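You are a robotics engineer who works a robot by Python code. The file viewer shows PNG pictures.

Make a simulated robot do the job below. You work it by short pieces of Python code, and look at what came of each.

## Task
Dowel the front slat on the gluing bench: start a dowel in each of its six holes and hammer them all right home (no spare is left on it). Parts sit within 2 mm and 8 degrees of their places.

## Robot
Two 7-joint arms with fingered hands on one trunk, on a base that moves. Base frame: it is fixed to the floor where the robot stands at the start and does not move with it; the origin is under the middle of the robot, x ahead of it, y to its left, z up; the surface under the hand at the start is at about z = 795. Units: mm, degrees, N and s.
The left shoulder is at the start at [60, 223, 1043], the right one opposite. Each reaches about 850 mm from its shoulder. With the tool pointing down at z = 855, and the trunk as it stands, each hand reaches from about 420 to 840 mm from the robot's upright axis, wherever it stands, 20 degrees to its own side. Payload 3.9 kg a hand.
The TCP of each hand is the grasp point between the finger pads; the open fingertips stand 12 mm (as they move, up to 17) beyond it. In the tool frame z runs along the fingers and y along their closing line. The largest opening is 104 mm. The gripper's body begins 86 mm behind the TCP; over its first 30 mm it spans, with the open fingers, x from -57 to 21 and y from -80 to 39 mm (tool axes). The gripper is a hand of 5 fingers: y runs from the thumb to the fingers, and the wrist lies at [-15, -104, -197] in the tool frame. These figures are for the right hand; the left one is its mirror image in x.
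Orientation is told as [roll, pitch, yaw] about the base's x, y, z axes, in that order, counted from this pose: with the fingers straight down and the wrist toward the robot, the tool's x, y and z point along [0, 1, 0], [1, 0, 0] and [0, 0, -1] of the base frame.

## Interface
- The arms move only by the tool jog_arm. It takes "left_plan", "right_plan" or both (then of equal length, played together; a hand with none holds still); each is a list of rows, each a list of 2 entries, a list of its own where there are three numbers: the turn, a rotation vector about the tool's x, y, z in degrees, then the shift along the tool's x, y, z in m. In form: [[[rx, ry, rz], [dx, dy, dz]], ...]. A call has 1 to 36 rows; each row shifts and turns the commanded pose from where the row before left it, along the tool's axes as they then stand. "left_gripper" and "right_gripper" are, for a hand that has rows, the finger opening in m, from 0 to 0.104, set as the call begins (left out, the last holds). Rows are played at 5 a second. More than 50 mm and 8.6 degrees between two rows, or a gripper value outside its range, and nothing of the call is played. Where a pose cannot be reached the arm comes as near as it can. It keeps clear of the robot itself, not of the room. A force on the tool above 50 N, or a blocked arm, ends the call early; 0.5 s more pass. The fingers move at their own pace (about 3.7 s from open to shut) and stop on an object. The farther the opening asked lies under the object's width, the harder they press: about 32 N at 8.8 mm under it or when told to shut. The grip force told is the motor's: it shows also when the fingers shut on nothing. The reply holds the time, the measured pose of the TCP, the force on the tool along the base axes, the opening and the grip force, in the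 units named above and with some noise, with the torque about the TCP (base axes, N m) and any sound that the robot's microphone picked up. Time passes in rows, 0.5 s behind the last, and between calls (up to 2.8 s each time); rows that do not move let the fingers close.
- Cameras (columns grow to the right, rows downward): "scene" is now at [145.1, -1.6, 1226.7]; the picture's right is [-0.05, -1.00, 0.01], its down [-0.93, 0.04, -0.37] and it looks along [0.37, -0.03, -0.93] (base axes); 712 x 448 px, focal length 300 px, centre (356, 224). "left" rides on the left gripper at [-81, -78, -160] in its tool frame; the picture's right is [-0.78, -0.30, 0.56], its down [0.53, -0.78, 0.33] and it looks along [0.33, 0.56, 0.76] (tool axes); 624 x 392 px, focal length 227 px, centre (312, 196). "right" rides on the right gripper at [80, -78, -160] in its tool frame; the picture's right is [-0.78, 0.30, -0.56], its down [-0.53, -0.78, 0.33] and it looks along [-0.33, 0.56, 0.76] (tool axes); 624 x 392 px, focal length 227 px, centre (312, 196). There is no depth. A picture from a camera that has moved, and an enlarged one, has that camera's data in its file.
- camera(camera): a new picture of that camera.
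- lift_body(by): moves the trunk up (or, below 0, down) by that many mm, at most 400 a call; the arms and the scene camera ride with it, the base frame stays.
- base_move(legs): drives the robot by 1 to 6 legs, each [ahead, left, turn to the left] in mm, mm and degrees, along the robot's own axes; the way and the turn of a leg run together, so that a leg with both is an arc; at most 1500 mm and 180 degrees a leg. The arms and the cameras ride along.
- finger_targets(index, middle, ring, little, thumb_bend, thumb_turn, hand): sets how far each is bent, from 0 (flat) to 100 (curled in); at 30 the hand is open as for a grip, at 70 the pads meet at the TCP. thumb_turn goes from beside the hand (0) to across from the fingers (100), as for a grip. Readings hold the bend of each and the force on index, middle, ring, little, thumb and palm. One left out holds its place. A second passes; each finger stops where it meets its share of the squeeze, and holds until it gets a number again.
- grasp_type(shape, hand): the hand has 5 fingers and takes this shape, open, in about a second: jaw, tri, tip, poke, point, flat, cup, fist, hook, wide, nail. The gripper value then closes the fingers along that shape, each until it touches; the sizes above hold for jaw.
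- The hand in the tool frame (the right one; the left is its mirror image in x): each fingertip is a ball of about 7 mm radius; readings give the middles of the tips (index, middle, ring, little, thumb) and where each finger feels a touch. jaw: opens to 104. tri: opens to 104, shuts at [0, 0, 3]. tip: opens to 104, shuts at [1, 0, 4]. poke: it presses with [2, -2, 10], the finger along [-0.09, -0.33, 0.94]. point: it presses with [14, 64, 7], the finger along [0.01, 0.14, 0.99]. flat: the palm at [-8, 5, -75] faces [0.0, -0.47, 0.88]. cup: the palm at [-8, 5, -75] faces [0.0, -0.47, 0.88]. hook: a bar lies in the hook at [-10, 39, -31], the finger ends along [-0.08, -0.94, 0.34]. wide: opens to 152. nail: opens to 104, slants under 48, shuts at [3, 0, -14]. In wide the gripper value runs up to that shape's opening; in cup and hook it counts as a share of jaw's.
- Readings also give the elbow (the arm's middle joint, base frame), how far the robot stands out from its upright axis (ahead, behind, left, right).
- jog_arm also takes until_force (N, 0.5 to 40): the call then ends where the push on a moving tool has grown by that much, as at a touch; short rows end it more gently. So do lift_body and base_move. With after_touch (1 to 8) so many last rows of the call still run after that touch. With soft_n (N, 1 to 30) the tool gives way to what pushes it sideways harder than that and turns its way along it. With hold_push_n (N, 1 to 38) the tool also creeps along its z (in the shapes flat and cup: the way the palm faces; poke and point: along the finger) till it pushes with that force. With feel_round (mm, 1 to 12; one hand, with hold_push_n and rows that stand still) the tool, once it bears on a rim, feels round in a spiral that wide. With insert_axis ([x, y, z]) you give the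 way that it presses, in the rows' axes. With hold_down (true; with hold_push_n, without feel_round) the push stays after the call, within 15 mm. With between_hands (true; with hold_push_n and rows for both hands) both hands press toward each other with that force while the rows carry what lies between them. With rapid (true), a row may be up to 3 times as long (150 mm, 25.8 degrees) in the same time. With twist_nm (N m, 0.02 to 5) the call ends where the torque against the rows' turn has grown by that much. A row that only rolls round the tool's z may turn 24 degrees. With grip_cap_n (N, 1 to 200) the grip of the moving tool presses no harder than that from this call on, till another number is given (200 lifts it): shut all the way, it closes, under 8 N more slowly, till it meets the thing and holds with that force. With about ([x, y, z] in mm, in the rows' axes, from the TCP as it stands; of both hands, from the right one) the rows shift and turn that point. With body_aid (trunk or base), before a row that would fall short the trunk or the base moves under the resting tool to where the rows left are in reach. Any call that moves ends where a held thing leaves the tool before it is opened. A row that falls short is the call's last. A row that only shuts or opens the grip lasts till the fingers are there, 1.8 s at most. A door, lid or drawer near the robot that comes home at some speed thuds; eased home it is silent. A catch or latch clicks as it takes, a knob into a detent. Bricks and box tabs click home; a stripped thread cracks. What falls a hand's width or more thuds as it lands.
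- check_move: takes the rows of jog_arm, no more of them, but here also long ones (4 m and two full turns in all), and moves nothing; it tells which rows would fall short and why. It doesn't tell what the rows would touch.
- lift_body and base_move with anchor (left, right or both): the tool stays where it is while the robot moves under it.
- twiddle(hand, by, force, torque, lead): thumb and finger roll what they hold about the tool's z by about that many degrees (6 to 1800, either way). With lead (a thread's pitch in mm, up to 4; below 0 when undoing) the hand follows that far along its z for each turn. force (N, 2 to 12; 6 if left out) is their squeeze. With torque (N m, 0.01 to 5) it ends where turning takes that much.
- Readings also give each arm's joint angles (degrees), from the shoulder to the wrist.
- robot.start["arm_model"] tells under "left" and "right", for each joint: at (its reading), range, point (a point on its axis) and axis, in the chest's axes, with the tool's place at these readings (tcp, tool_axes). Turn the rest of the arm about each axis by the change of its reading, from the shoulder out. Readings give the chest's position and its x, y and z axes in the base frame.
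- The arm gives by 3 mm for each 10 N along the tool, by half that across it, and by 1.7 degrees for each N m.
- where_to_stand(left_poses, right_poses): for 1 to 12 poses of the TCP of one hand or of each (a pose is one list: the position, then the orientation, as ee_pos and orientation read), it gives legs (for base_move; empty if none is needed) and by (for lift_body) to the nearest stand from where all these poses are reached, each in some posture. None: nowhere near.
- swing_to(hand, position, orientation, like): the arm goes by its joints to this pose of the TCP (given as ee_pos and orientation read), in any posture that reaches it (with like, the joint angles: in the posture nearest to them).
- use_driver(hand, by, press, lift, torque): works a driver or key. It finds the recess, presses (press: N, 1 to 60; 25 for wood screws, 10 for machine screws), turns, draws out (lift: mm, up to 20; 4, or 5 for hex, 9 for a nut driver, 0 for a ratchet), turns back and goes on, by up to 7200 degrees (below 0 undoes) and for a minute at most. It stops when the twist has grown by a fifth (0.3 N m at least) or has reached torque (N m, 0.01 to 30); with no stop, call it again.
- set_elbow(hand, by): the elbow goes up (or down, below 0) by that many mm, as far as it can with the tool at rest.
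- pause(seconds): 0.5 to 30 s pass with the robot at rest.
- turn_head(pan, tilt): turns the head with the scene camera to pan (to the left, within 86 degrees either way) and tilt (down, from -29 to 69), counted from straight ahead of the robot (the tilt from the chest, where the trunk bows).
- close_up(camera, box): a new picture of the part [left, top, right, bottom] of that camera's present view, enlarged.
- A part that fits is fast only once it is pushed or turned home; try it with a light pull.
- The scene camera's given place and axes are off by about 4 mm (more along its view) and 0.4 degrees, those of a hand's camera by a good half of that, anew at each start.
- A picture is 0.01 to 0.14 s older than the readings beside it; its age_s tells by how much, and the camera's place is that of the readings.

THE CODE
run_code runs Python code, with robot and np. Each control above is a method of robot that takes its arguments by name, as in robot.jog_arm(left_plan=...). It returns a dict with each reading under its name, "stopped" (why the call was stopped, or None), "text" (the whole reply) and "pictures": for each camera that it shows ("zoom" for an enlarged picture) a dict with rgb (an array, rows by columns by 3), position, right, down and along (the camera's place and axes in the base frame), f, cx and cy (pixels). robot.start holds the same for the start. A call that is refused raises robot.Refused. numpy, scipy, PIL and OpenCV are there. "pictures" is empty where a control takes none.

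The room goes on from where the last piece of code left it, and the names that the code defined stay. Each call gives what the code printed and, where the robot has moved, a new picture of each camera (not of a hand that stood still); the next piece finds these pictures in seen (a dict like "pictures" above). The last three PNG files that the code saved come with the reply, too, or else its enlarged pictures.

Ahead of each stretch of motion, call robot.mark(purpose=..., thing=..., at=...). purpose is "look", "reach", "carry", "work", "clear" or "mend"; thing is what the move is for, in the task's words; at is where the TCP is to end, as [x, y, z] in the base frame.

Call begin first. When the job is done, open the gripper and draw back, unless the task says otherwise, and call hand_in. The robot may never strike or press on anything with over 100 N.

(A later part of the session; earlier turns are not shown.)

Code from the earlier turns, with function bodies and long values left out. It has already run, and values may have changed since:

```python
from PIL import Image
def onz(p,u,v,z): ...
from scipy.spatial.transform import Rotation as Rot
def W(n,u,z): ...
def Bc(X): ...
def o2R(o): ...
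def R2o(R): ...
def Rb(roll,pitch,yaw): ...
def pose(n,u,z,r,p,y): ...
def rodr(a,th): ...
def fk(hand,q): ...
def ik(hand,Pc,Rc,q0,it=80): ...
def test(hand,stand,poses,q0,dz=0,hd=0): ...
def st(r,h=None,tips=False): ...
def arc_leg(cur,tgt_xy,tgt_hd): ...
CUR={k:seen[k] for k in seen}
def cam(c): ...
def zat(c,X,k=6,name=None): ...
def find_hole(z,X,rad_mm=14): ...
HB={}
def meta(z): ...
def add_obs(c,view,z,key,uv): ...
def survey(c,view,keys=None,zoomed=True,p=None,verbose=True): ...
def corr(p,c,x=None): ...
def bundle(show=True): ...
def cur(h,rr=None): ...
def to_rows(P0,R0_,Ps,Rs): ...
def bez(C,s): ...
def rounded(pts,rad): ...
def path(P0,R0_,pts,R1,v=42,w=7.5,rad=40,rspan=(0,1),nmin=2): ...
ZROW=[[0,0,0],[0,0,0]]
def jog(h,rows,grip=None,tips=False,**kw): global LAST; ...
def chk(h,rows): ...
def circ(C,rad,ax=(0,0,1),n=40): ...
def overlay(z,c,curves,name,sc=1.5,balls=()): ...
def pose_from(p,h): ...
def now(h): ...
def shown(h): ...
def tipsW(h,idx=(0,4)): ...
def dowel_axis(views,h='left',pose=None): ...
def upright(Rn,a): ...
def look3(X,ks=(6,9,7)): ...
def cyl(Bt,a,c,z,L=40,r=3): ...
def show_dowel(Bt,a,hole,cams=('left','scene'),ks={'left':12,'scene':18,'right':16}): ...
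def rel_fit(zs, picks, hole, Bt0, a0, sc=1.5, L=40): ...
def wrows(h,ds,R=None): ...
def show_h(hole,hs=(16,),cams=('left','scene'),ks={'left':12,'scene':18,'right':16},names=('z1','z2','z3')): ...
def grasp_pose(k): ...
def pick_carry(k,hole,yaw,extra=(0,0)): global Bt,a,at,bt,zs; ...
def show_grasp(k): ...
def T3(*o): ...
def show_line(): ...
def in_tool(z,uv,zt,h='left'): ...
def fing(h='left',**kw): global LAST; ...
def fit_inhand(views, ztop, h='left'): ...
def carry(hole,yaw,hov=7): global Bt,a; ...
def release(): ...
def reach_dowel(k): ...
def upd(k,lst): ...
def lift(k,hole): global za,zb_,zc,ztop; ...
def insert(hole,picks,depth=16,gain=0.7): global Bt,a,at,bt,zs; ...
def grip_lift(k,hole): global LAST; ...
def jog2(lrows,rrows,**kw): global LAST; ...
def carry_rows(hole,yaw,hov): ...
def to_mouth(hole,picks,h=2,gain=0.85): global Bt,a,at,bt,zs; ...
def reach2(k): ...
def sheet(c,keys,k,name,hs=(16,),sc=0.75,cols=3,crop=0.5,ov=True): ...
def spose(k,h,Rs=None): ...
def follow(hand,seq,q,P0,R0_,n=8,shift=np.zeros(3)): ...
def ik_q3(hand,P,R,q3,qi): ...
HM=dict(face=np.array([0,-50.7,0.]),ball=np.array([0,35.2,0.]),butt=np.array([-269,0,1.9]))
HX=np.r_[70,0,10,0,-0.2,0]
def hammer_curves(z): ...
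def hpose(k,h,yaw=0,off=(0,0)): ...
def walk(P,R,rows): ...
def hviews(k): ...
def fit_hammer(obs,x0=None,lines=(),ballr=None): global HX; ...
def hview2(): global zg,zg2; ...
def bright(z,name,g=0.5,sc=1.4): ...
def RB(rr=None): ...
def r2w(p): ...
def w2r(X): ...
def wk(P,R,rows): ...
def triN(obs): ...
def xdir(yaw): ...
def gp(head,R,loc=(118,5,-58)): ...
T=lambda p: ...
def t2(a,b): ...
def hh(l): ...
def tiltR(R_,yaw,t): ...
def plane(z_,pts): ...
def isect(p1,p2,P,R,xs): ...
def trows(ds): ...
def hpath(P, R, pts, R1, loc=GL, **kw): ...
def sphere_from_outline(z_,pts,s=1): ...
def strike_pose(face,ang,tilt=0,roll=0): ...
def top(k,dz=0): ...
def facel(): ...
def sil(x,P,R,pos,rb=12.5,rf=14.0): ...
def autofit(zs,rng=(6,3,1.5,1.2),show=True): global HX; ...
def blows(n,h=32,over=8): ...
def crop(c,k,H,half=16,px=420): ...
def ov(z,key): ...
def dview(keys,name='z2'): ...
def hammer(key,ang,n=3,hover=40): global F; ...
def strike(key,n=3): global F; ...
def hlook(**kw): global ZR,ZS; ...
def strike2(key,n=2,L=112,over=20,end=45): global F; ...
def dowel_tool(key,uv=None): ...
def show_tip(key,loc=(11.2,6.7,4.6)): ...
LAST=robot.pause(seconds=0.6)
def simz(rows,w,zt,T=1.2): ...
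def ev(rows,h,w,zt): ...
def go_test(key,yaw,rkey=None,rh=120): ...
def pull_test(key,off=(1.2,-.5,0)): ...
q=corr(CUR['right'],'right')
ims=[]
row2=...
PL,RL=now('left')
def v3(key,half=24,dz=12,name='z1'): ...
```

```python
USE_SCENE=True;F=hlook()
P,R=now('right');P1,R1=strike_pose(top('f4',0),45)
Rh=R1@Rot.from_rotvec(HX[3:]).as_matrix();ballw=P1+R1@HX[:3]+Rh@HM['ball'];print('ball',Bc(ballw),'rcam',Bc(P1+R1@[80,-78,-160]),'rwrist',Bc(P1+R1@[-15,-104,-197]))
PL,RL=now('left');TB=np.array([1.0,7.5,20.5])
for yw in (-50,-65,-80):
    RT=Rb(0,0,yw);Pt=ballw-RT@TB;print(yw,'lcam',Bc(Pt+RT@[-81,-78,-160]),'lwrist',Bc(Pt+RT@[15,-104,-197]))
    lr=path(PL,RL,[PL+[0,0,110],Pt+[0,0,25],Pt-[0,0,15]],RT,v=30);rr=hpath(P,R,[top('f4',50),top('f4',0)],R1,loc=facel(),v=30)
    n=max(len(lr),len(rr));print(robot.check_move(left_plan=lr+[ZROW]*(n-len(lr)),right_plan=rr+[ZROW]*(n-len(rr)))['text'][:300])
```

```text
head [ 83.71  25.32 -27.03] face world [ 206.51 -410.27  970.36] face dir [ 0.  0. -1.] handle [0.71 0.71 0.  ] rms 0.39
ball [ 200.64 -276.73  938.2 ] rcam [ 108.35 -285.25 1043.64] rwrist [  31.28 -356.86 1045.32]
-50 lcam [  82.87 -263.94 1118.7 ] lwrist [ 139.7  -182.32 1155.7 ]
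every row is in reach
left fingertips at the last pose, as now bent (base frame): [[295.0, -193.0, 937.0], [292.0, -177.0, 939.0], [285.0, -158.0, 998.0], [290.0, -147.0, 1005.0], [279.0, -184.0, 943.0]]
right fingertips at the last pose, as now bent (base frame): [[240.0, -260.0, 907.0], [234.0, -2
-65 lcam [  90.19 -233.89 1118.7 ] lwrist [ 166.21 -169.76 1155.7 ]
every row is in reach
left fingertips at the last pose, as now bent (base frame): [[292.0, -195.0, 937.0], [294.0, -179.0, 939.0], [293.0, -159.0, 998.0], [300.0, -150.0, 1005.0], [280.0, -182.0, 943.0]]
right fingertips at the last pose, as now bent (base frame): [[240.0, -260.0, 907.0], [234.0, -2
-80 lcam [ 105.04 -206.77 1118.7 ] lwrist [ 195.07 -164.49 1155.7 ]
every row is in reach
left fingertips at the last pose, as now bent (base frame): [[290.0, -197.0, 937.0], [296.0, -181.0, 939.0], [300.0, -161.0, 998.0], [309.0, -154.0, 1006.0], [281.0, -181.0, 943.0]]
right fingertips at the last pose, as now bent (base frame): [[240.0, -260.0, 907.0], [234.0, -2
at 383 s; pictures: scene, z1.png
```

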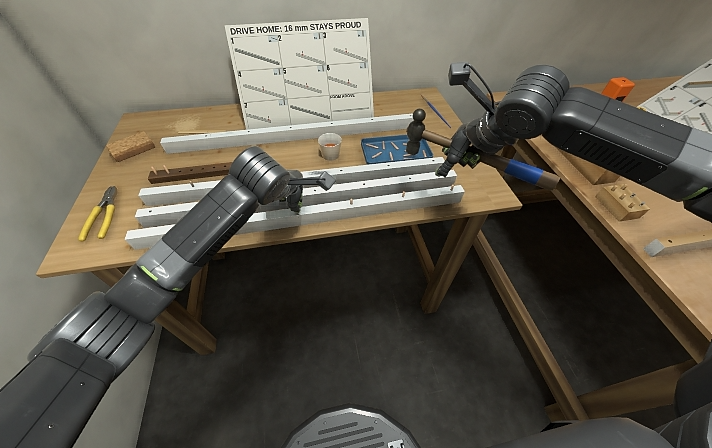

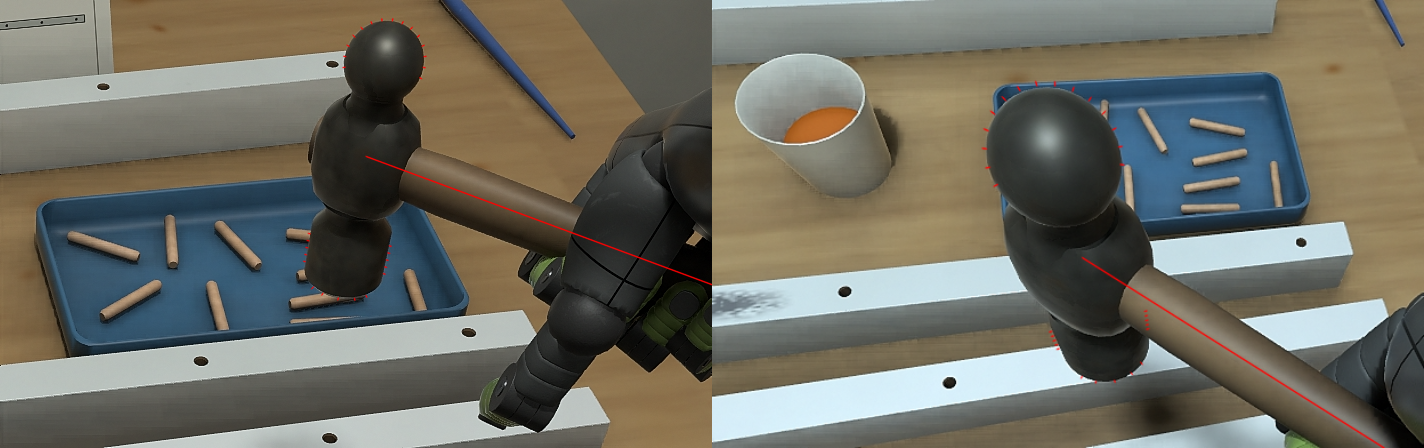

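```python
jog('left',trows([[0,0,1.2]]*3)+[ZROW]*2,until_force=6,tips=True);z0_=v3('f3',20,12,'z2')
jog('left',trows([[0,0,-2]]*3)+[ZROW],tips=True);print(dowel_tool('f3'));zs_=v3('f3',20,12)
```

```text
t 384.1 stopped: None
  left B [ 188.94 -147.08  849.  ] ori [  0.   -0.3 -11.8] F [ 0.43 -0.28  0.7 ] M [-0.04 -0.01  0.01] w 4.6 gf 0.1 q [54.0, 12.0, -53.6, 84.4, 24.0, -78.0, 39.2]
   tips [[-2.1, 18.5, 5.9], [10.4, 7.6, 4.0], [25.4, -7.2, -55.0], [36.7, -7.8, -62.1], [-1.3, 0.3, 0.5]] ff [0.5, 0.1, 0.1, 0.0, 0.0, 0.1] bend [59.0, 70.0, 95.0, 96.0, 74.0, 100.0]
  extra {'left_mean force': [0.53, 0.61, 0.08], 'left_touch': [[0.7, 13.1, 6.1], None, None, None, None], 'right_mean force': [0.01, -0.07, -4.05], 'right_touch': [[11.7, 18.9, -47.8], [-10.3, -2.6, -60.0], [-25.5, -6.2, -63.3], [-43.4, 5.2, -64.9], None], "left joints allow a turn about the tool's z of": [100.0, -90.0]}
t 385.4 stopped: None
  left B [ 187.34 -146.24  855.6 ] ori [ -0.1  -0.3 -11.8] F [-0.76  0.52  0.  ] M [ 0.04 -0.01  0.01] w 4.6 gf 0.8 q [55.0, 12.5, -54.3, 84.9, 25.0, -78.5, 39.9]
   tips [[-2.1, 18.5, 5.9], [10.4, 7.6, 4.0], [25.4, -7.2, -55.0], [36.7, -7.8, -62.1], [-1.3, 0.3, 0.5]] ff [0.4, 0.2, 0.0, 0.0, 0.1, 0.0] bend [59.0, 70.0, 95.0, 96.0, 74.0, 100.0]
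  extra {'left_touch': [[0.7, 13.0, 5.5], None, None, None, None], 'right_touch': [[11.7, 18.3, -48.3], [-9.5, -1.9, -60.1], [-25.6, -5.8, -62.8], [-42.8, 5.0, -65.7], None], "left joints allow a turn about the tool's z of": [100.0, -100.0]}
[ 1.06 10.22  3.11]
at 385 s; pictures: scene, z2.png, z1.png
```

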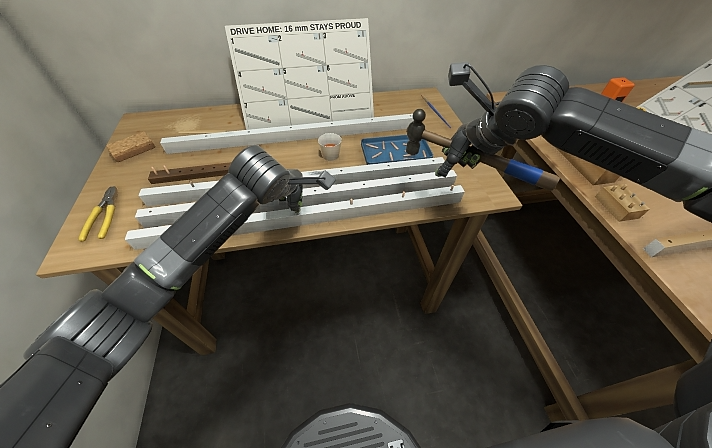

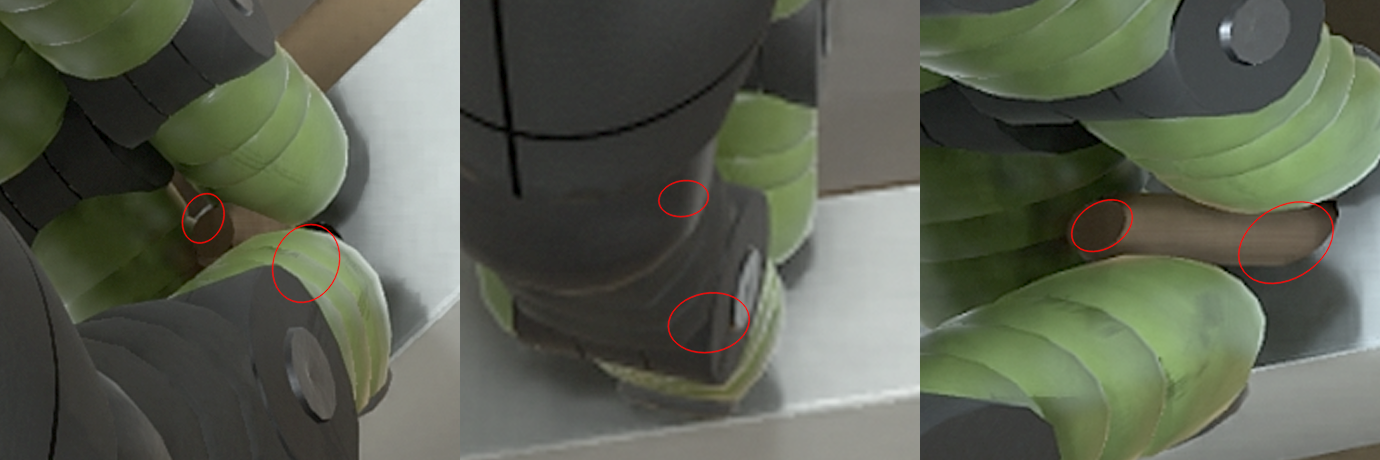

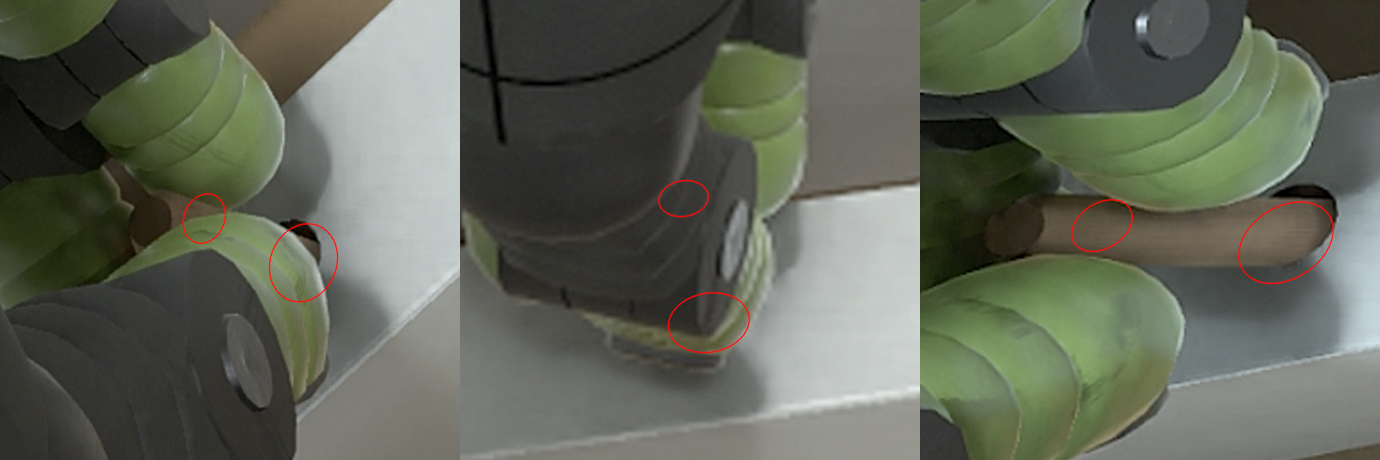

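```python
jog('left',trows([[0,.5,3],[0,.5,2.5]]))
fing('left',thumb_bend=68.5)
PL,RL=now('left');RT=Rb(0,0,-80);Pt=ballw-RT@TB
robot.mark(purpose='reach',thing='hammer head on the dowel',at=Pt.tolist())
l0=trows([[0,2.5,-2],[0,1,-8],[0,0,-14]]);P_,R_=walk(PL,RL,l0)[-1]
lr=l0+path(P_,R_,[P_+W(0,0,105),Pt+W(0,25,35),Pt+[0,0,18]],RT,v=30,rad=30,rspan=(0,.65))
P,R=now('right');rr=hpath(P,R,[top('f4',50),top('f4',5)],R1,loc=facel(),v=30)
jog2(lr,rr);F=hlook();print(Bc(top('f4')))
```

```text
t 386.2 stopped: None
  left B [ 188.92 -145.78  849.9 ] ori [  0.   -0.3 -11.8] F [ 0.56 -0.22 -0.9 ] M [0.01 0.04 0.  ] w 4.6 gf 0.7 q [54.6, 12.4, -54.5, 84.3, 24.7, -77.7, 39.8]
  extra {'left_touch': [[0.8, 12.8, 5.2], None, None, None, None], 'right_touch': [[12.5, 18.2, -48.2], [-9.9, -2.1, -60.2], [-25.8, -5.6, -63.6], [-43.2, 5.5, -65.2], None], "left joints allow a turn about the tool's z of": [100.0, -90.0]}
t 387.2 stopped: None
  left B [ 189.21 -145.58  849.5 ] ori [  0.   -0.3 -11.8] F [ 0.24 -0.2  -0.7 ] M [-0.02  0.02 -0.02] w 14.2 gf 0.0 q [54.6, 12.4, -54.5, 84.2, 24.7, -77.6, 39.7]
   tips [[-1.8, 17.8, 6.4], [10.4, 7.6, 4.0], [25.4, -7.2, -55.0], [36.7, -7.8, -62.1], [0.6, -10.2, 3.1]] ff [0.1, 0.0, 0.0, 0.1, 0.1, 0.0] bend [59.0, 70.0, 95.0, 96.0, 67.0, 100.0]
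  extra {'left_mean force': [0.15, 0.12, 0.14], 'right_mean force': [-0.01, -0.11, -4.29], 'right_touch': [[12.2, 17.5, -47.4], [-9.7, -2.1, -59.9], [-24.9, -6.0, -62.8], [-42.6, 5.1, -65.5], None]}
t 391.6 stopped: None
  left B [ 196.66 -269.64  975.8 ] ori [  0.1   0.2 -80.5] F [-0.65 -0.28 -0.4 ] M [-0.02  0.03  0.  ] w 14.1 gf 0.0 q [82.2, -4.1, -59.5, 45.3, 82.5, -74.3, -38.9]
   tips [[-1.8, 17.8, 6.4], [10.4, 7.6, 4.0], [25.4, -7.2, -55.0], [36.7, -7.8, -62.1], [0.6, -10.2, 3.1]] ff [0.1, 0.0, 0.0, 0.0, 0.0, 0.0] bend [59.0, 70.0, 95.0, 96.0, 67.0, 100.0]
  right B [ 131.66 -310.78  858.9 ] ori [ 23.8  13.2 -32.6] F [ 0.22  0.02 -5.1 ] M [-0.03  0.22  0.  ] w 39.7 gf 16.4 q [73.4, 47.3, -85.7, 108.7, 45.6, -69.0, 112.3]
   tips [[5.3, -4.8, -57.1], [-8.3, -7.3, -59.5], [-25.1, -8.8, -63.0], [-33.5, -16.9, -70.0], [-0.7, -20.5, -6.7]] ff [13.2, 2.9, 9.1, 1.7, 0.0, 6.1] bend [100.0, 100.0, 100.0, 100.0, 50.0, 100.0]
  extra {'right_touch': [[12.2, 18.0, -48.0], [-9.6, -2.3, -59.4], [-25.4, -6.7, -63.3], [-42.7, 4.9, -65.0], None], "left joints allow a turn about the tool's z of": [10.0, -120.0], "right joints allow a turn about the tool's z of": [70.0, -60.0]}
head [ 83.81  25.92 -25.51] face world [ 200.38 -276.    857.37] face dir [-0.01  0.01 -1.  ] handle [0.71 0.7  0.  ] rms 0.46
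[ 200.64 -276.73  852.3 ]
at 392 s; pictures: scene, right, left, z1.png
```

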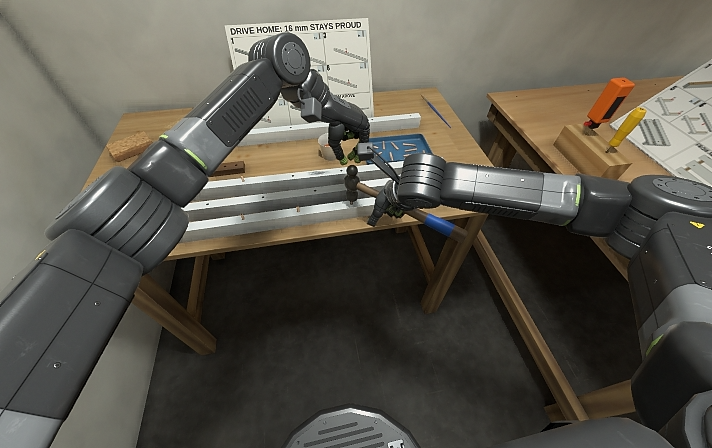

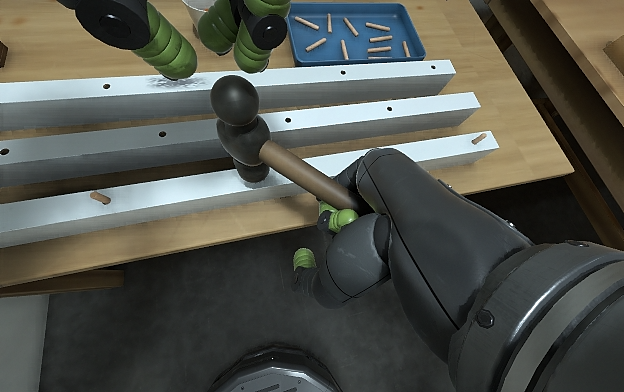

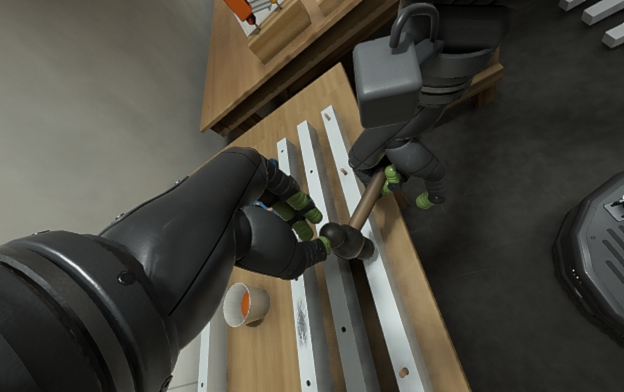

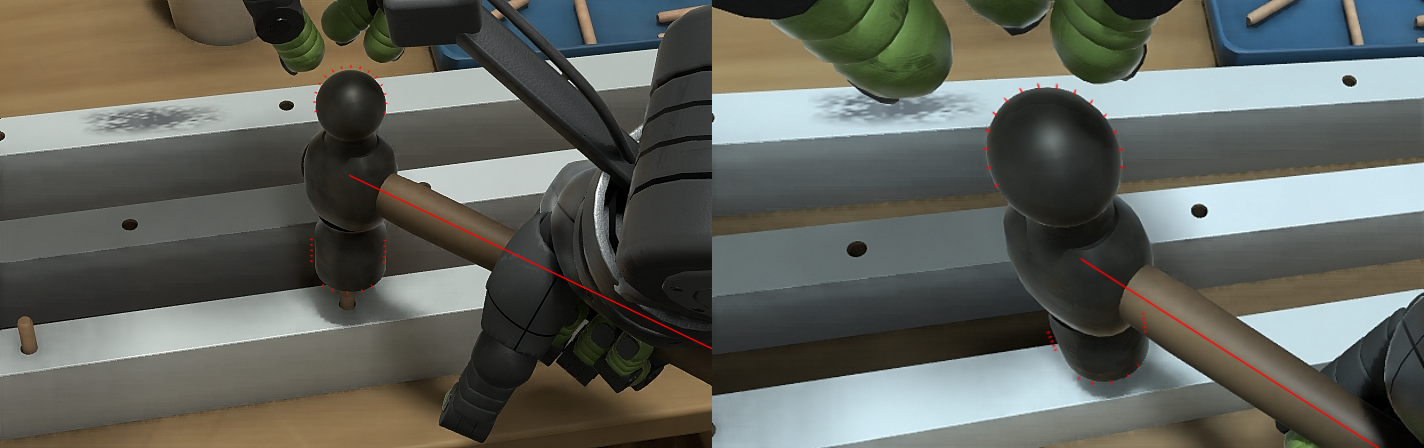

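```python
jog('right',wrows('right',[W(0,-.3,-3.5),W(0,0,-3.5)]))
fing('left',thumb_bend=72.5)
F=hlook(show=False)
def ballpos():
    P,R=now('right');return P+R@(HX[:3]+Rot.from_rotvec(HX[3:]).as_matrix()@HM['ball'])
def cupview(name='z1'):
    b=ballpos();PL,RL=now('left');cam('scene');tips=[PL+RL@np.array(LAST['left_fingertips'][i]) for i in (0,1,4)];ims=[]
    for c,k in (('left',4),('scene',8),('right',2.5)):
        z_=crop(c,k,b+[0,0,6],half=32,px=470);q=corr(z_,c)
        ims.append(overlay(z_,c,[circ(b,12.5,b-q['position'])],None,sc=1,balls=tips))
    Image.fromarray((255*(np.hstack(ims)/255.)**.7).astype('uint8')).save(name+'.png');print('ball in left tool',RL.T@(b-PL));return RL.T@(b-PL)
bl=cupview()
```

```text
t 392.5 stopped: None
  right B [ 132.22 -310.46  852.1 ] ori [ 24.   13.1 -32.5] F [-1.07 -0.54 -3.5 ] M [ 0.02  0.11 -0.02] w 39.8 gf 16.2 q [72.6, 47.2, -85.8, 108.2, 44.7, -68.2, 112.5]
  extra {'right_touch': [[11.0, 18.5, -48.9], [-10.3, -2.6, -60.2], [-26.5, -5.6, -62.6], [-42.8, 5.0, -64.9], None], "right joints allow a turn about the tool's z of": [70.0, -60.0]}
t 393.4 stopped: None
  left B [ 196.77 -269.36  976.  ] ori [  0.2   0.2 -80.5] F [-0.24  0.2   0.2 ] M [-0.01 -0.01 -0.01] w 8.0 gf 0.0 q [82.2, -4.1, -59.4, 45.3, 82.5, -74.3, -39.0]
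   tips [[-1.8, 17.8, 6.4], [10.4, 7.6, 4.0], [25.4, -7.2, -55.0], [36.7, -7.8, -62.1], [-1.0, -3.5, 2.2]] ff [0.0, 0.1, 0.0, 0.1, 0.0, 0.1] bend [59.0, 70.0, 95.0, 96.0, 72.0, 100.0]
  extra {'left_mean force': [0.28, -0.08, -0.22], 'right_mean force': [0.01, -0.13, -3.15], 'right_touch': [[12.3, 17.7, -49.4], [-10.0, -1.6, -60.3], [-26.1, -6.3, -63.1], [-43.5, 5.3, -64.9], None]}
head [ 84.13  26.09 -26.13] face world [ 199.67 -276.4   852.3 ] face dir [ 0.    0.01 -1.  ] handle [0.71 0.7  0.01] rms 0.44
ball in left tool [ 1.88  7.49 38.62]
at 393 s; pictures: scene, right, left, z1.png
```

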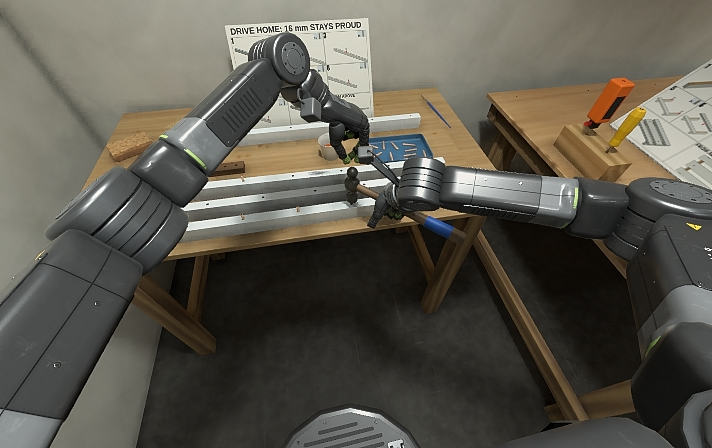

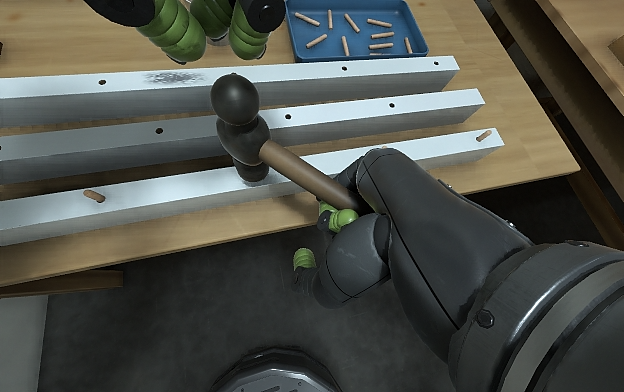

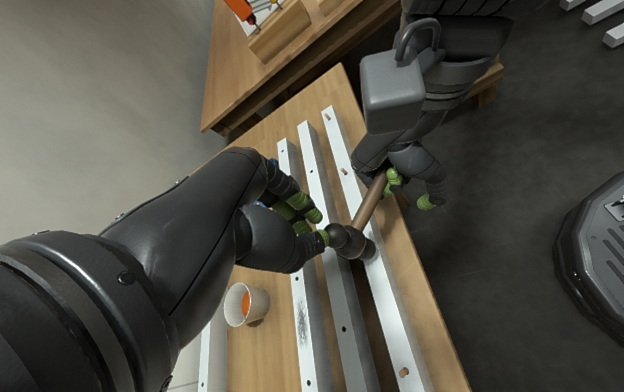

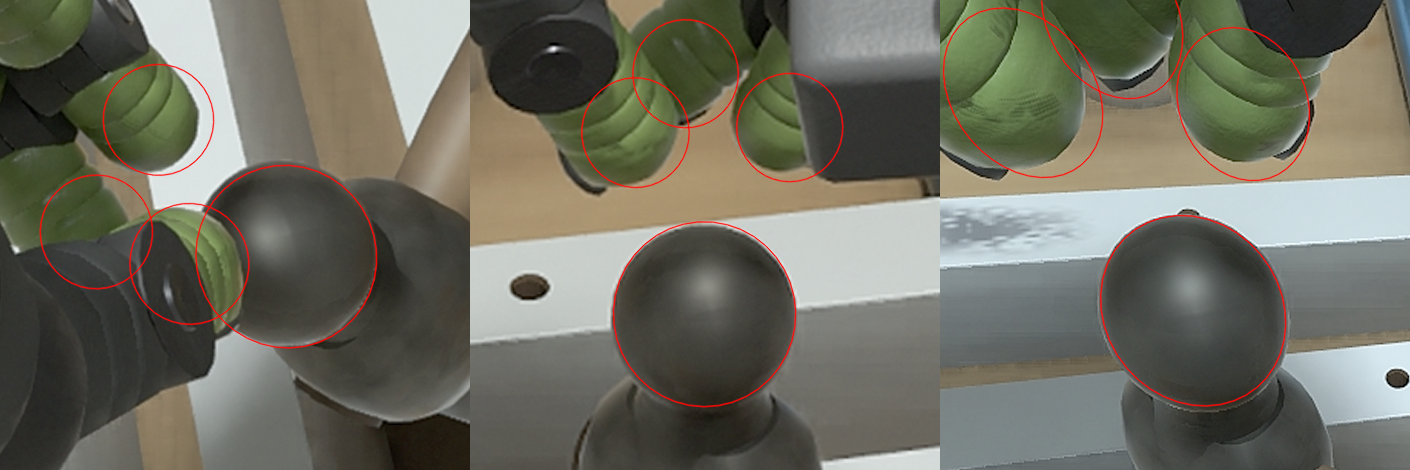

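```python
PL,RL=now('left');robot.mark(purpose='work',thing='drive the dowel home with the hammer',at=(PL-[0,0,24]).tolist())
jog('left',trows([[0,1.7,5],[0,1,6],[0,0,4]]+[[0,0,2]]*9),until_force=15,grip_cap_n=200,tips=True)
F=hlook(show=False);bl=cupview();st(LAST,'right');dview(['f4','f3'])
```

```text
t 396.5 stopped: stopped in row 12 (left hand): the force on the tool changed by as much as was asked; the commanded pose now lies on the row's line, as far along as the tool got
  left B [ 198.82 -271.24  955.3 ] ori [  0.4  -0.3 -80.1] F [0.58 0.1  4.2 ] M [ 0.04 -0.01  0.03] w 8.8 gf 3.2 q [87.5, -1.8, -79.3, 44.3, 101.5, -63.7, -40.6]
   tips [[-1.8, 17.8, 6.4], [9.4, 0.5, 2.3], [25.4, -7.2, -55.0], [36.7, -7.8, -62.1], [0.6, -5.2, 2.6]] ff [0.6, 0.1, 0.0, 0.1, 6.6, 0.1] bend [59.0, 72.0, 95.0, 96.0, 71.0, 100.0]
  extra {'left_touch': [[-0.9, 15.4, 4.1], None, None, None, [0.7, -1.0, 5.4]], 'right_touch': [[8.1, 7.6, -43.7], [-9.8, -1.6, -60.1], [-26.2, -7.6, -61.1], [-42.5, 4.9, -65.3], None], "left joints allow a turn about the tool's z of": [10.0, -120.0], 'stopped in row 12 (left hand)': "the force on the tool changed by as much as was asked; the commanded pose now lies on the row's line, as far along as the tool got"}
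head [ 83.31  24.15 -26.2 ] face world [ 200.05 -277.4   851.33] face dir [ 0.04 -0.01 -1.  ] handle [0.7  0.71 0.02] rms 0.53
ball in left tool [-2.43  3.21 16.91]
t 396.5 stopped: stopped in row 12 (left hand): the force on the tool changed by as much as was asked; the commanded pose now lies on the row's line, as far along as the tool got
  right B [ 131.63 -311.41  851.7 ] ori [ 24.   13.2 -32.4] F [-1.26  0.07 -4.3 ] M [0.03 0.07 0.02] w 39.8 gf 12.3 q [72.5, 47.3, -85.8, 108.2, 45.0, -68.0, 112.3]
  extra {'left_touch': [[-0.9, 15.4, 4.1], None, None, None, [0.7, -1.0, 5.4]], 'right_touch': [[8.1, 7.6, -43.7], [-9.8, -1.6, -60.1], [-26.2, -7.6, -61.1], [-42.5, 4.9, -65.3], None], "left joints allow a turn about the tool's z of": [10.0, -120.0], 'stopped in row 12 (left hand)': "the force on the tool changed by as much as was asked; the commanded pose now lies on the row's line, as far along as the tool got"}
at 397 s; pictures: scene, left, z1.png, z2.png
```

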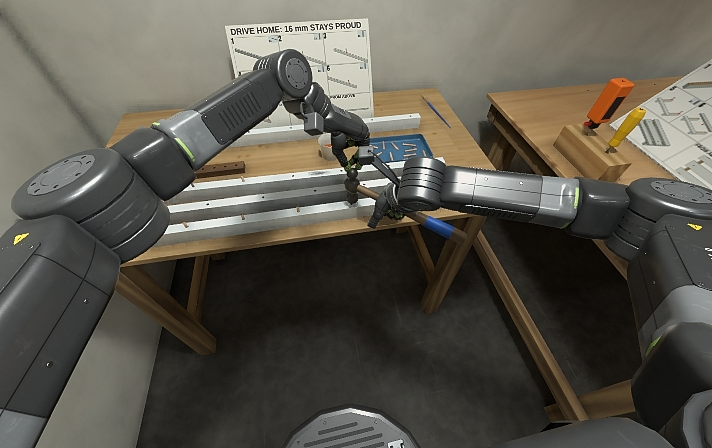

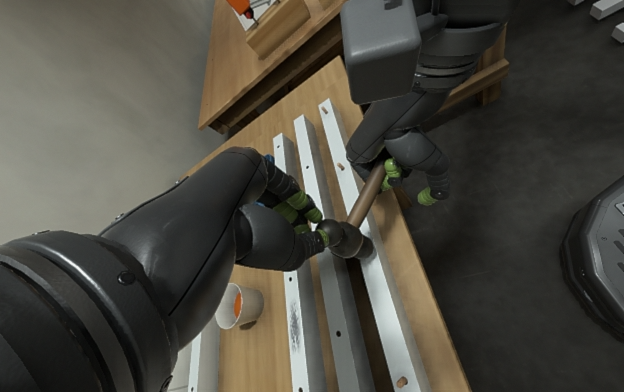

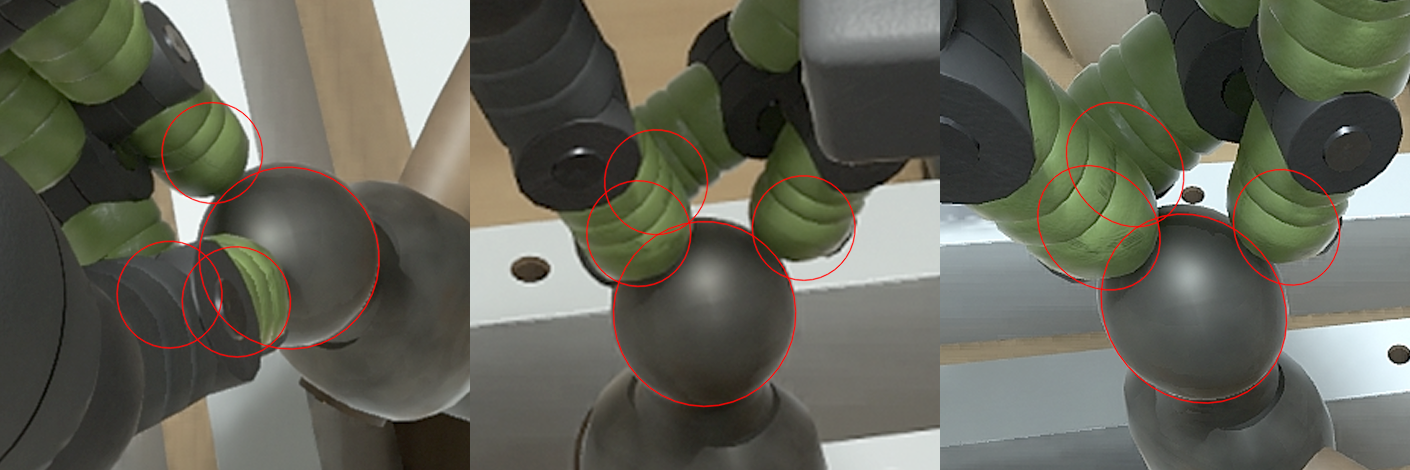

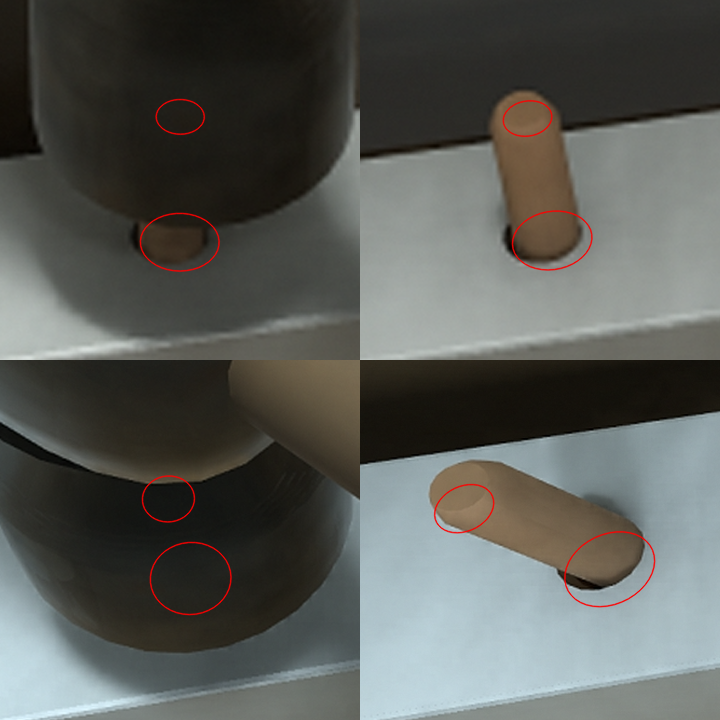

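```python
jog('left',trows([[0,0,-4],[-2.2,-1.2,0],[0,0,2.5]]),tips=True)
jog('left',[ZROW]*10,hold_push_n=36,tips=True)
F=hlook(show=False);bl=cupview();st(LAST,'right');dview(['f4','f3'])
```

```text
t 398.0 stopped: stopped in row 3 (left hand): the held thing left the tool; the commanded pose is now the measured one
  left B [ 196.45 -272.35  958.9 ] ori [  0.5  -0.2 -80.1] F [-0.03 -0.63  0.3 ] M [ 0.01 -0.    0.01] w 7.9 gf 0.4 q [87.6, -1.0, -79.3, 46.1, 101.0, -63.7, -39.5]
   tips [[-1.8, 17.8, 6.4], [12.4, 10.0, 5.3], [25.4, -7.2, -55.0], [36.7, -7.8, -62.1], [0.2, -3.7, 3.0]] ff [0.0, 0.5, 0.0, 0.0, 0.0, 0.0] bend [59.0, 68.0, 95.0, 96.0, 72.0, 100.0]
  extra {'left_touch': [None, [7.6, 8.3, 12.5], None, None, None], 'right_touch': [[12.6, 17.0, -48.3], [-9.3, -3.2, -60.9], [-25.6, -7.8, -61.9], [-42.5, 6.1, -65.5], None], "left joints allow a turn about the tool's z of": [10.0, -120.0], 'stopped in row 3 (left hand)': 'the held thing left the tool; the commanded pose is now the measured one'}
t 400.6 stopped: None
  left B [ 198.77 -268.64  924.8 ] ori [  0.9  -0.3 -79.7] F [5.31 4.47 8.  ] M [-0.02  0.03  0.02] w 15.1 gf 9.3 q [84.2, -1.3, -79.2, 44.8, 99.4, -61.4, -41.6]
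   tips [[-1.0, 22.5, 6.9], [10.3, 0.0, 0.0], [25.4, -7.2, -55.0], [36.7, -7.8, -62.1], [0.7, -6.6, -0.4]] ff [5.4, 1.6, 0.0, 0.0, 11.1, 0.1] bend [55.0, 73.0, 95.0, 96.0, 66.0, 100.0]
  extra {'left_mean force': [1.4, 3.27, 15.21], 'left_touch': [[-3.6, 18.5, 8.7], [4.1, 20.0, -14.2], None, None, [-1.0, -5.0, 5.3]], 'right_mean force': [-1.11, -2.09, -5.07], 'right_touch': [[11.8, 17.3, -48.3], [-10.4, -1.3, -57.3], [-26.7, -8.0, -63.4], [-44.1, 6.4, -65.7], None], "left joints allow a turn about the tool's z of": [10.0, -120.0]}
head [ 84.67  26.38 -24.15] face world [ 199.65 -279.57  849.4 ] face dir [ 0.01 -0.01 -1.  ] handle [ 0.71  0.7  -0.  ] rms 0.62
ball in left tool [ -2.11   8.58 -11.13]
t 400.6 stopped: None
  right B [ 128.93 -313.36  849.8 ] ori [ 24.2  13.2 -32.5] F [-5.12 -4.   -4.6 ] M [ 0.21 -0.19 -0.05] w 39.7 gf 13.7 q [72.2, 47.7, -85.8, 108.6, 44.6, -67.7, 112.6]
  extra {'left_mean force': [1.4, 3.27, 15.21], 'left_touch': [[-3.6, 18.5, 8.7], [4.1, 20.0, -14.2], None, None, [-1.0, -5.0, 5.3]], 'right_mean force': [-1.11, -2.09, -5.07], 'right_touch': [[11.8, 17.3, -48.3], [-10.4, -1.3, -57.3], [-26.7, -8.0, -63.4], [-44.1, 6.4, -65.7], None], "left joints allow a turn about the tool's z of": [10.0, -120.0]}
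at 401 s; pictures: scene, left, z1.png, z2.png
```

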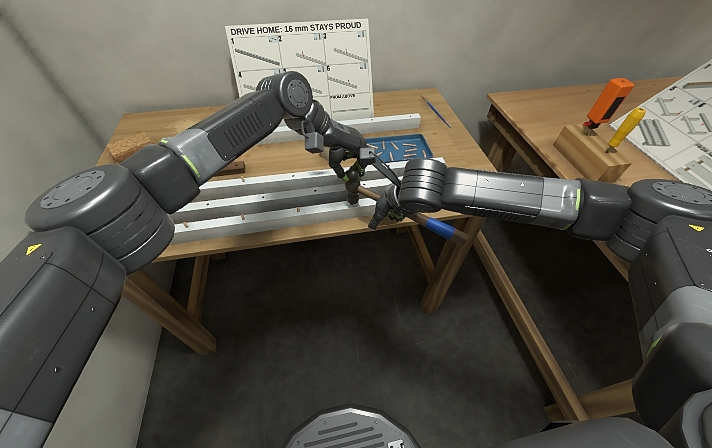

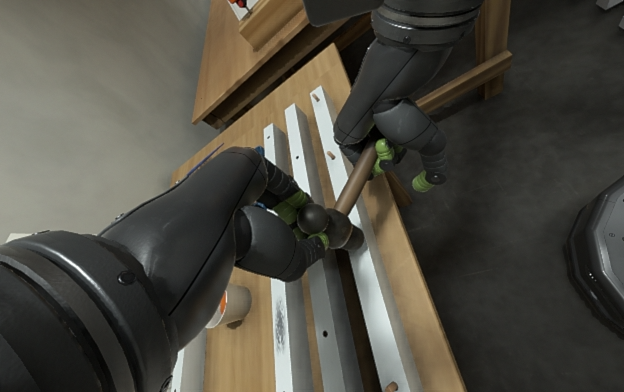

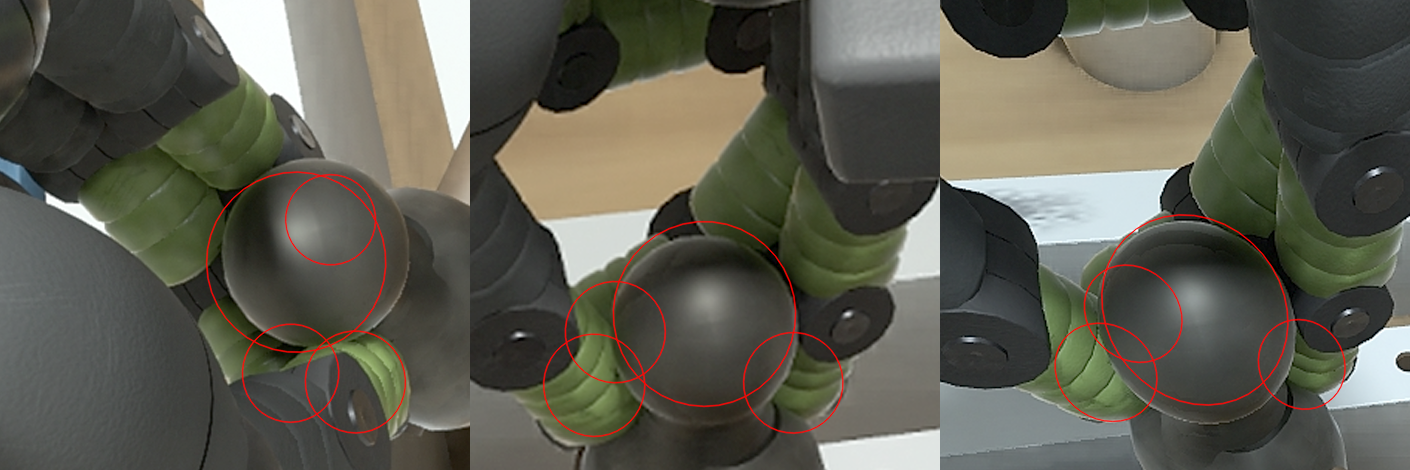

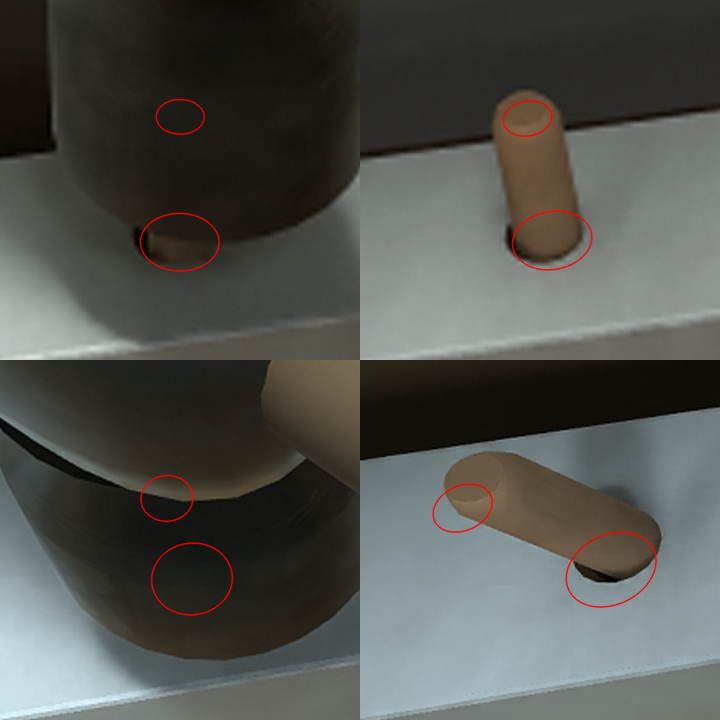

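```python
fing('left',index=42,middle=42,thumb_bend=38)
if LAST['left_fingertips'][4][1]>-38 or LAST['left_fingertips'][1][1]<35:
    LAST=robot.pause(seconds=0.8);st(LAST,'left',True)
F=hlook(show=False);bl=cupview();st(LAST,'right');dview(['f4','f3'])
```

```text
t 401.9 stopped: None
  left B [ 199.53 -268.08  921.9 ] ori [  0.9  -0.1 -79.6] F [6.79 7.43 6.1 ] M [-0.02 -0.05  0.19] w 69.8 gf 6.4 q [84.1, -1.0, -79.4, 45.1, 99.0, -61.2, -41.2]
   tips [[-0.5, 39.8, 6.3], [10.8, 9.9, 1.1], [25.4, -7.2, -55.0], [36.7, -7.8, -62.1], [5.2, -44.2, 3.4]] ff [0.0, 12.9, 0.0, 0.0, 0.0, 0.0] bend [42.0, 69.0, 95.0, 96.0, 41.0, 100.0]
  extra {'left_mean force': [3.59, 7.97, 5.64], 'left_touch': [None, [6.7, 15.7, 7.3], None, None, None], 'right_mean force': [-3.26, -7.24, -5.48], 'right_touch': [[11.0, 18.1, -50.5], [-11.4, -2.1, -61.1], [-26.8, -5.5, -60.9], [-43.4, 5.1, -63.9], None]}
t 402.7 stopped: None
  left B [ 200.07 -268.08  922.  ] ori [  1.   -0.3 -79.3] F [6.66 7.91 6.8 ] M [ 0.01 -0.06  0.25] w 68.7 gf 6.8 q [84.1, -1.0, -79.4, 45.2, 99.0, -61.1, -41.0]
   tips [[-2.2, 39.6, 6.3], [8.2, 15.2, 1.9], [25.4, -7.2, -55.0], [36.7, -7.8, -62.1], [5.2, -44.2, 3.4]] ff [0.0, 13.2, 0.1, 0.0, 0.1, 0.0] bend [43.0, 65.0, 95.0, 96.0, 41.0, 100.0]
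  extra {'left_mean force': [3.63, 9.59, 6.41], 'left_touch': [None, [3.9, 19.3, 7.7], None, None, None], 'right_mean force': [-2.72, -8.29, -5.72], 'right_touch': [[12.1, 17.8, -50.2], [-10.1, -0.7, -57.7], [-25.8, -6.4, -63.5], [-43.3, 4.3, -64.3], None]}
head [ 79.89  24.6  -25.64] face world [ 194.52 -284.58  849.12] face dir [-0.01 -0.01 -1.  ] handle [ 0.72  0.7  -0.02] rms 0.58
ball in left tool [ -8.59  15.01 -12.72]
t 402.7 stopped: None
  right B [ 128.66 -314.86  850.7 ] ori [ 24.4  13.4 -33.3] F [-6.04 -6.87 -4.9 ] M [ 0.39 -0.13 -0.42] w 39.7 gf 13.2 q [72.0, 48.0, -85.7, 108.8, 44.4, -67.8, 113.4]
  extra {'left_mean force': [3.63, 9.59, 6.41], 'left_touch': [None, [3.9, 19.3, 7.7], None, None, None], 'right_mean force': [-2.72, -8.29, -5.72], 'right_touch': [[12.1, 17.8, -50.2], [-10.1, -0.7, -57.7], [-25.8, -6.4, -63.5], [-43.3, 4.3, -64.3], None]}
at 403 s; pictures: scene, left, z1.png, z2.png
```

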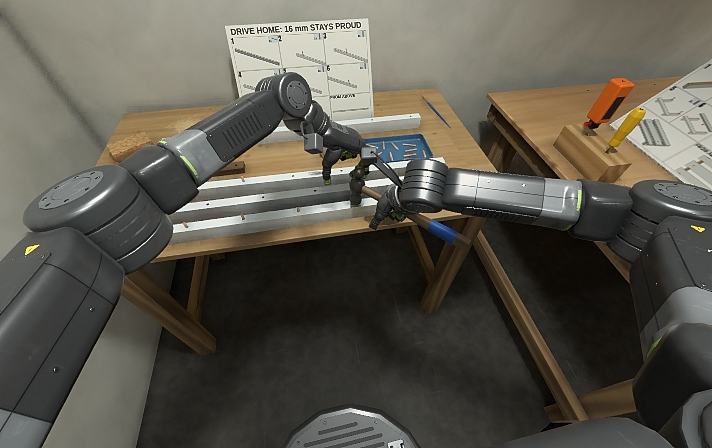

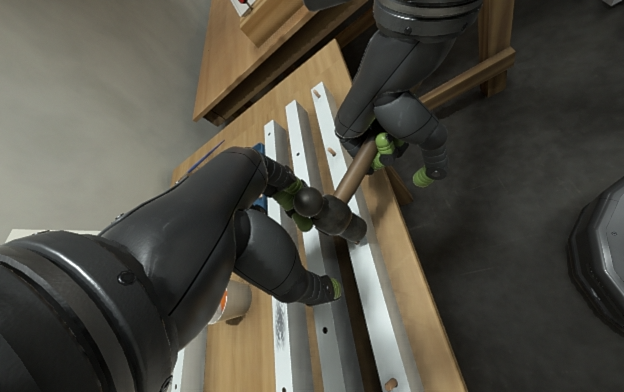

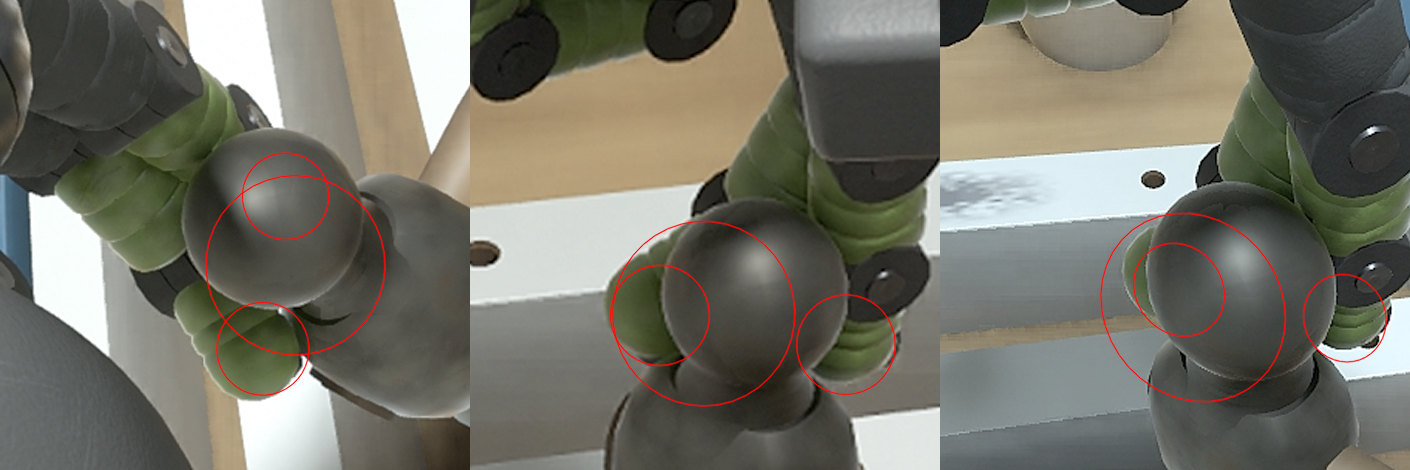

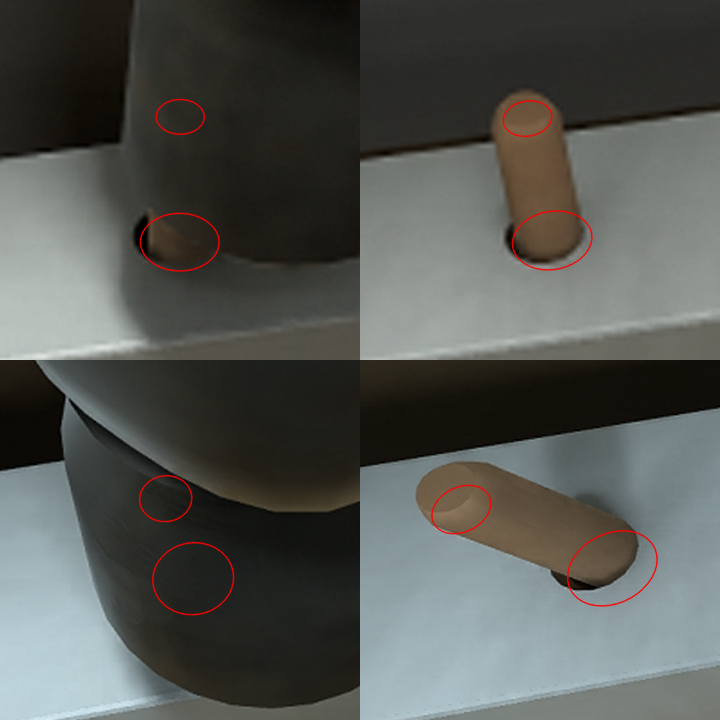

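```python
PL,RL=now('left');robot.mark(purpose='mend',thing='hammer on the dowel',at=(PL+RL@[16,-8,-50]).tolist())
jog('left',trows([[6,-4,-2],[6,-3,-4],[4,-1,-10],[0,0,-18],[0,0,-16]])+[ZROW],tips=True)
st(LAST,'right',True);F=hlook(rng=(9,6,3,1.5,1.2));dview(['f4','f3'])
```

```text
t 404.5 stopped: None
  left B [ 210.18 -262.07  971.  ] ori [  0.6  -0.2 -80. ] F [-0.26 -0.11  0.1 ] M [-0.01 -0.01 -0.01] w 77.5 gf 0.1 q [90.0, -1.9, -80.6, 41.1, 105.2, -65.2, -43.4]
   tips [[-6.3, 42.8, 4.8], [10.7, 43.0, 3.8], [25.4, -7.2, -55.0], [36.7, -7.8, -62.1], [5.1, -49.6, 3.5]] ff [0.1, 0.0, 0.0, 0.0, 0.0, 0.1] bend [42.0, 42.0, 95.0, 96.0, 37.0, 100.0]
  extra {'right_touch': [[11.7, 17.0, -49.5], [-10.8, -1.8, -59.3], [-27.2, -6.8, -60.9], [-43.3, 5.6, -64.1], None], "left joints allow a turn about the tool's z of": [10.0, -120.0]}
t 404.5 stopped: None
  right B [ 129.79 -312.52  851.5 ] ori [ 23.8  13.4 -32.5] F [-0.34  0.24 -4.5 ] M [-0.04  0.17  0.03] w 39.9 gf 11.5 q [72.6, 47.4, -85.8, 108.3, 45.2, -68.3, 112.2]
   tips [[5.4, -4.7, -57.3], [-10.2, -8.8, -57.7], [-24.7, -8.1, -61.6], [-33.5, -16.9, -70.0], [-0.7, -20.5, -6.7]] ff [10.3, 1.2, 6.5, 1.6, 0.0, 3.1] bend [100.0, 100.0, 99.0, 100.0, 50.0, 100.0]
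  extra {'right_touch': [[11.7, 17.0, -49.5], [-10.8, -1.8, -59.3], [-27.2, -6.8, -60.9], [-43.3, 5.6, -64.1], None], "left joints allow a turn about the tool's z of": [10.0, -120.0]}
head [ 79.21  26.27 -26.5 ] face world [ 195.55 -281.18  849.72] face dir [-0.03  0.03 -1.  ] handle [ 0.72  0.7  -0.  ] rms 0.44
at 404 s; pictures: scene, left, z1.png, z2.png
```

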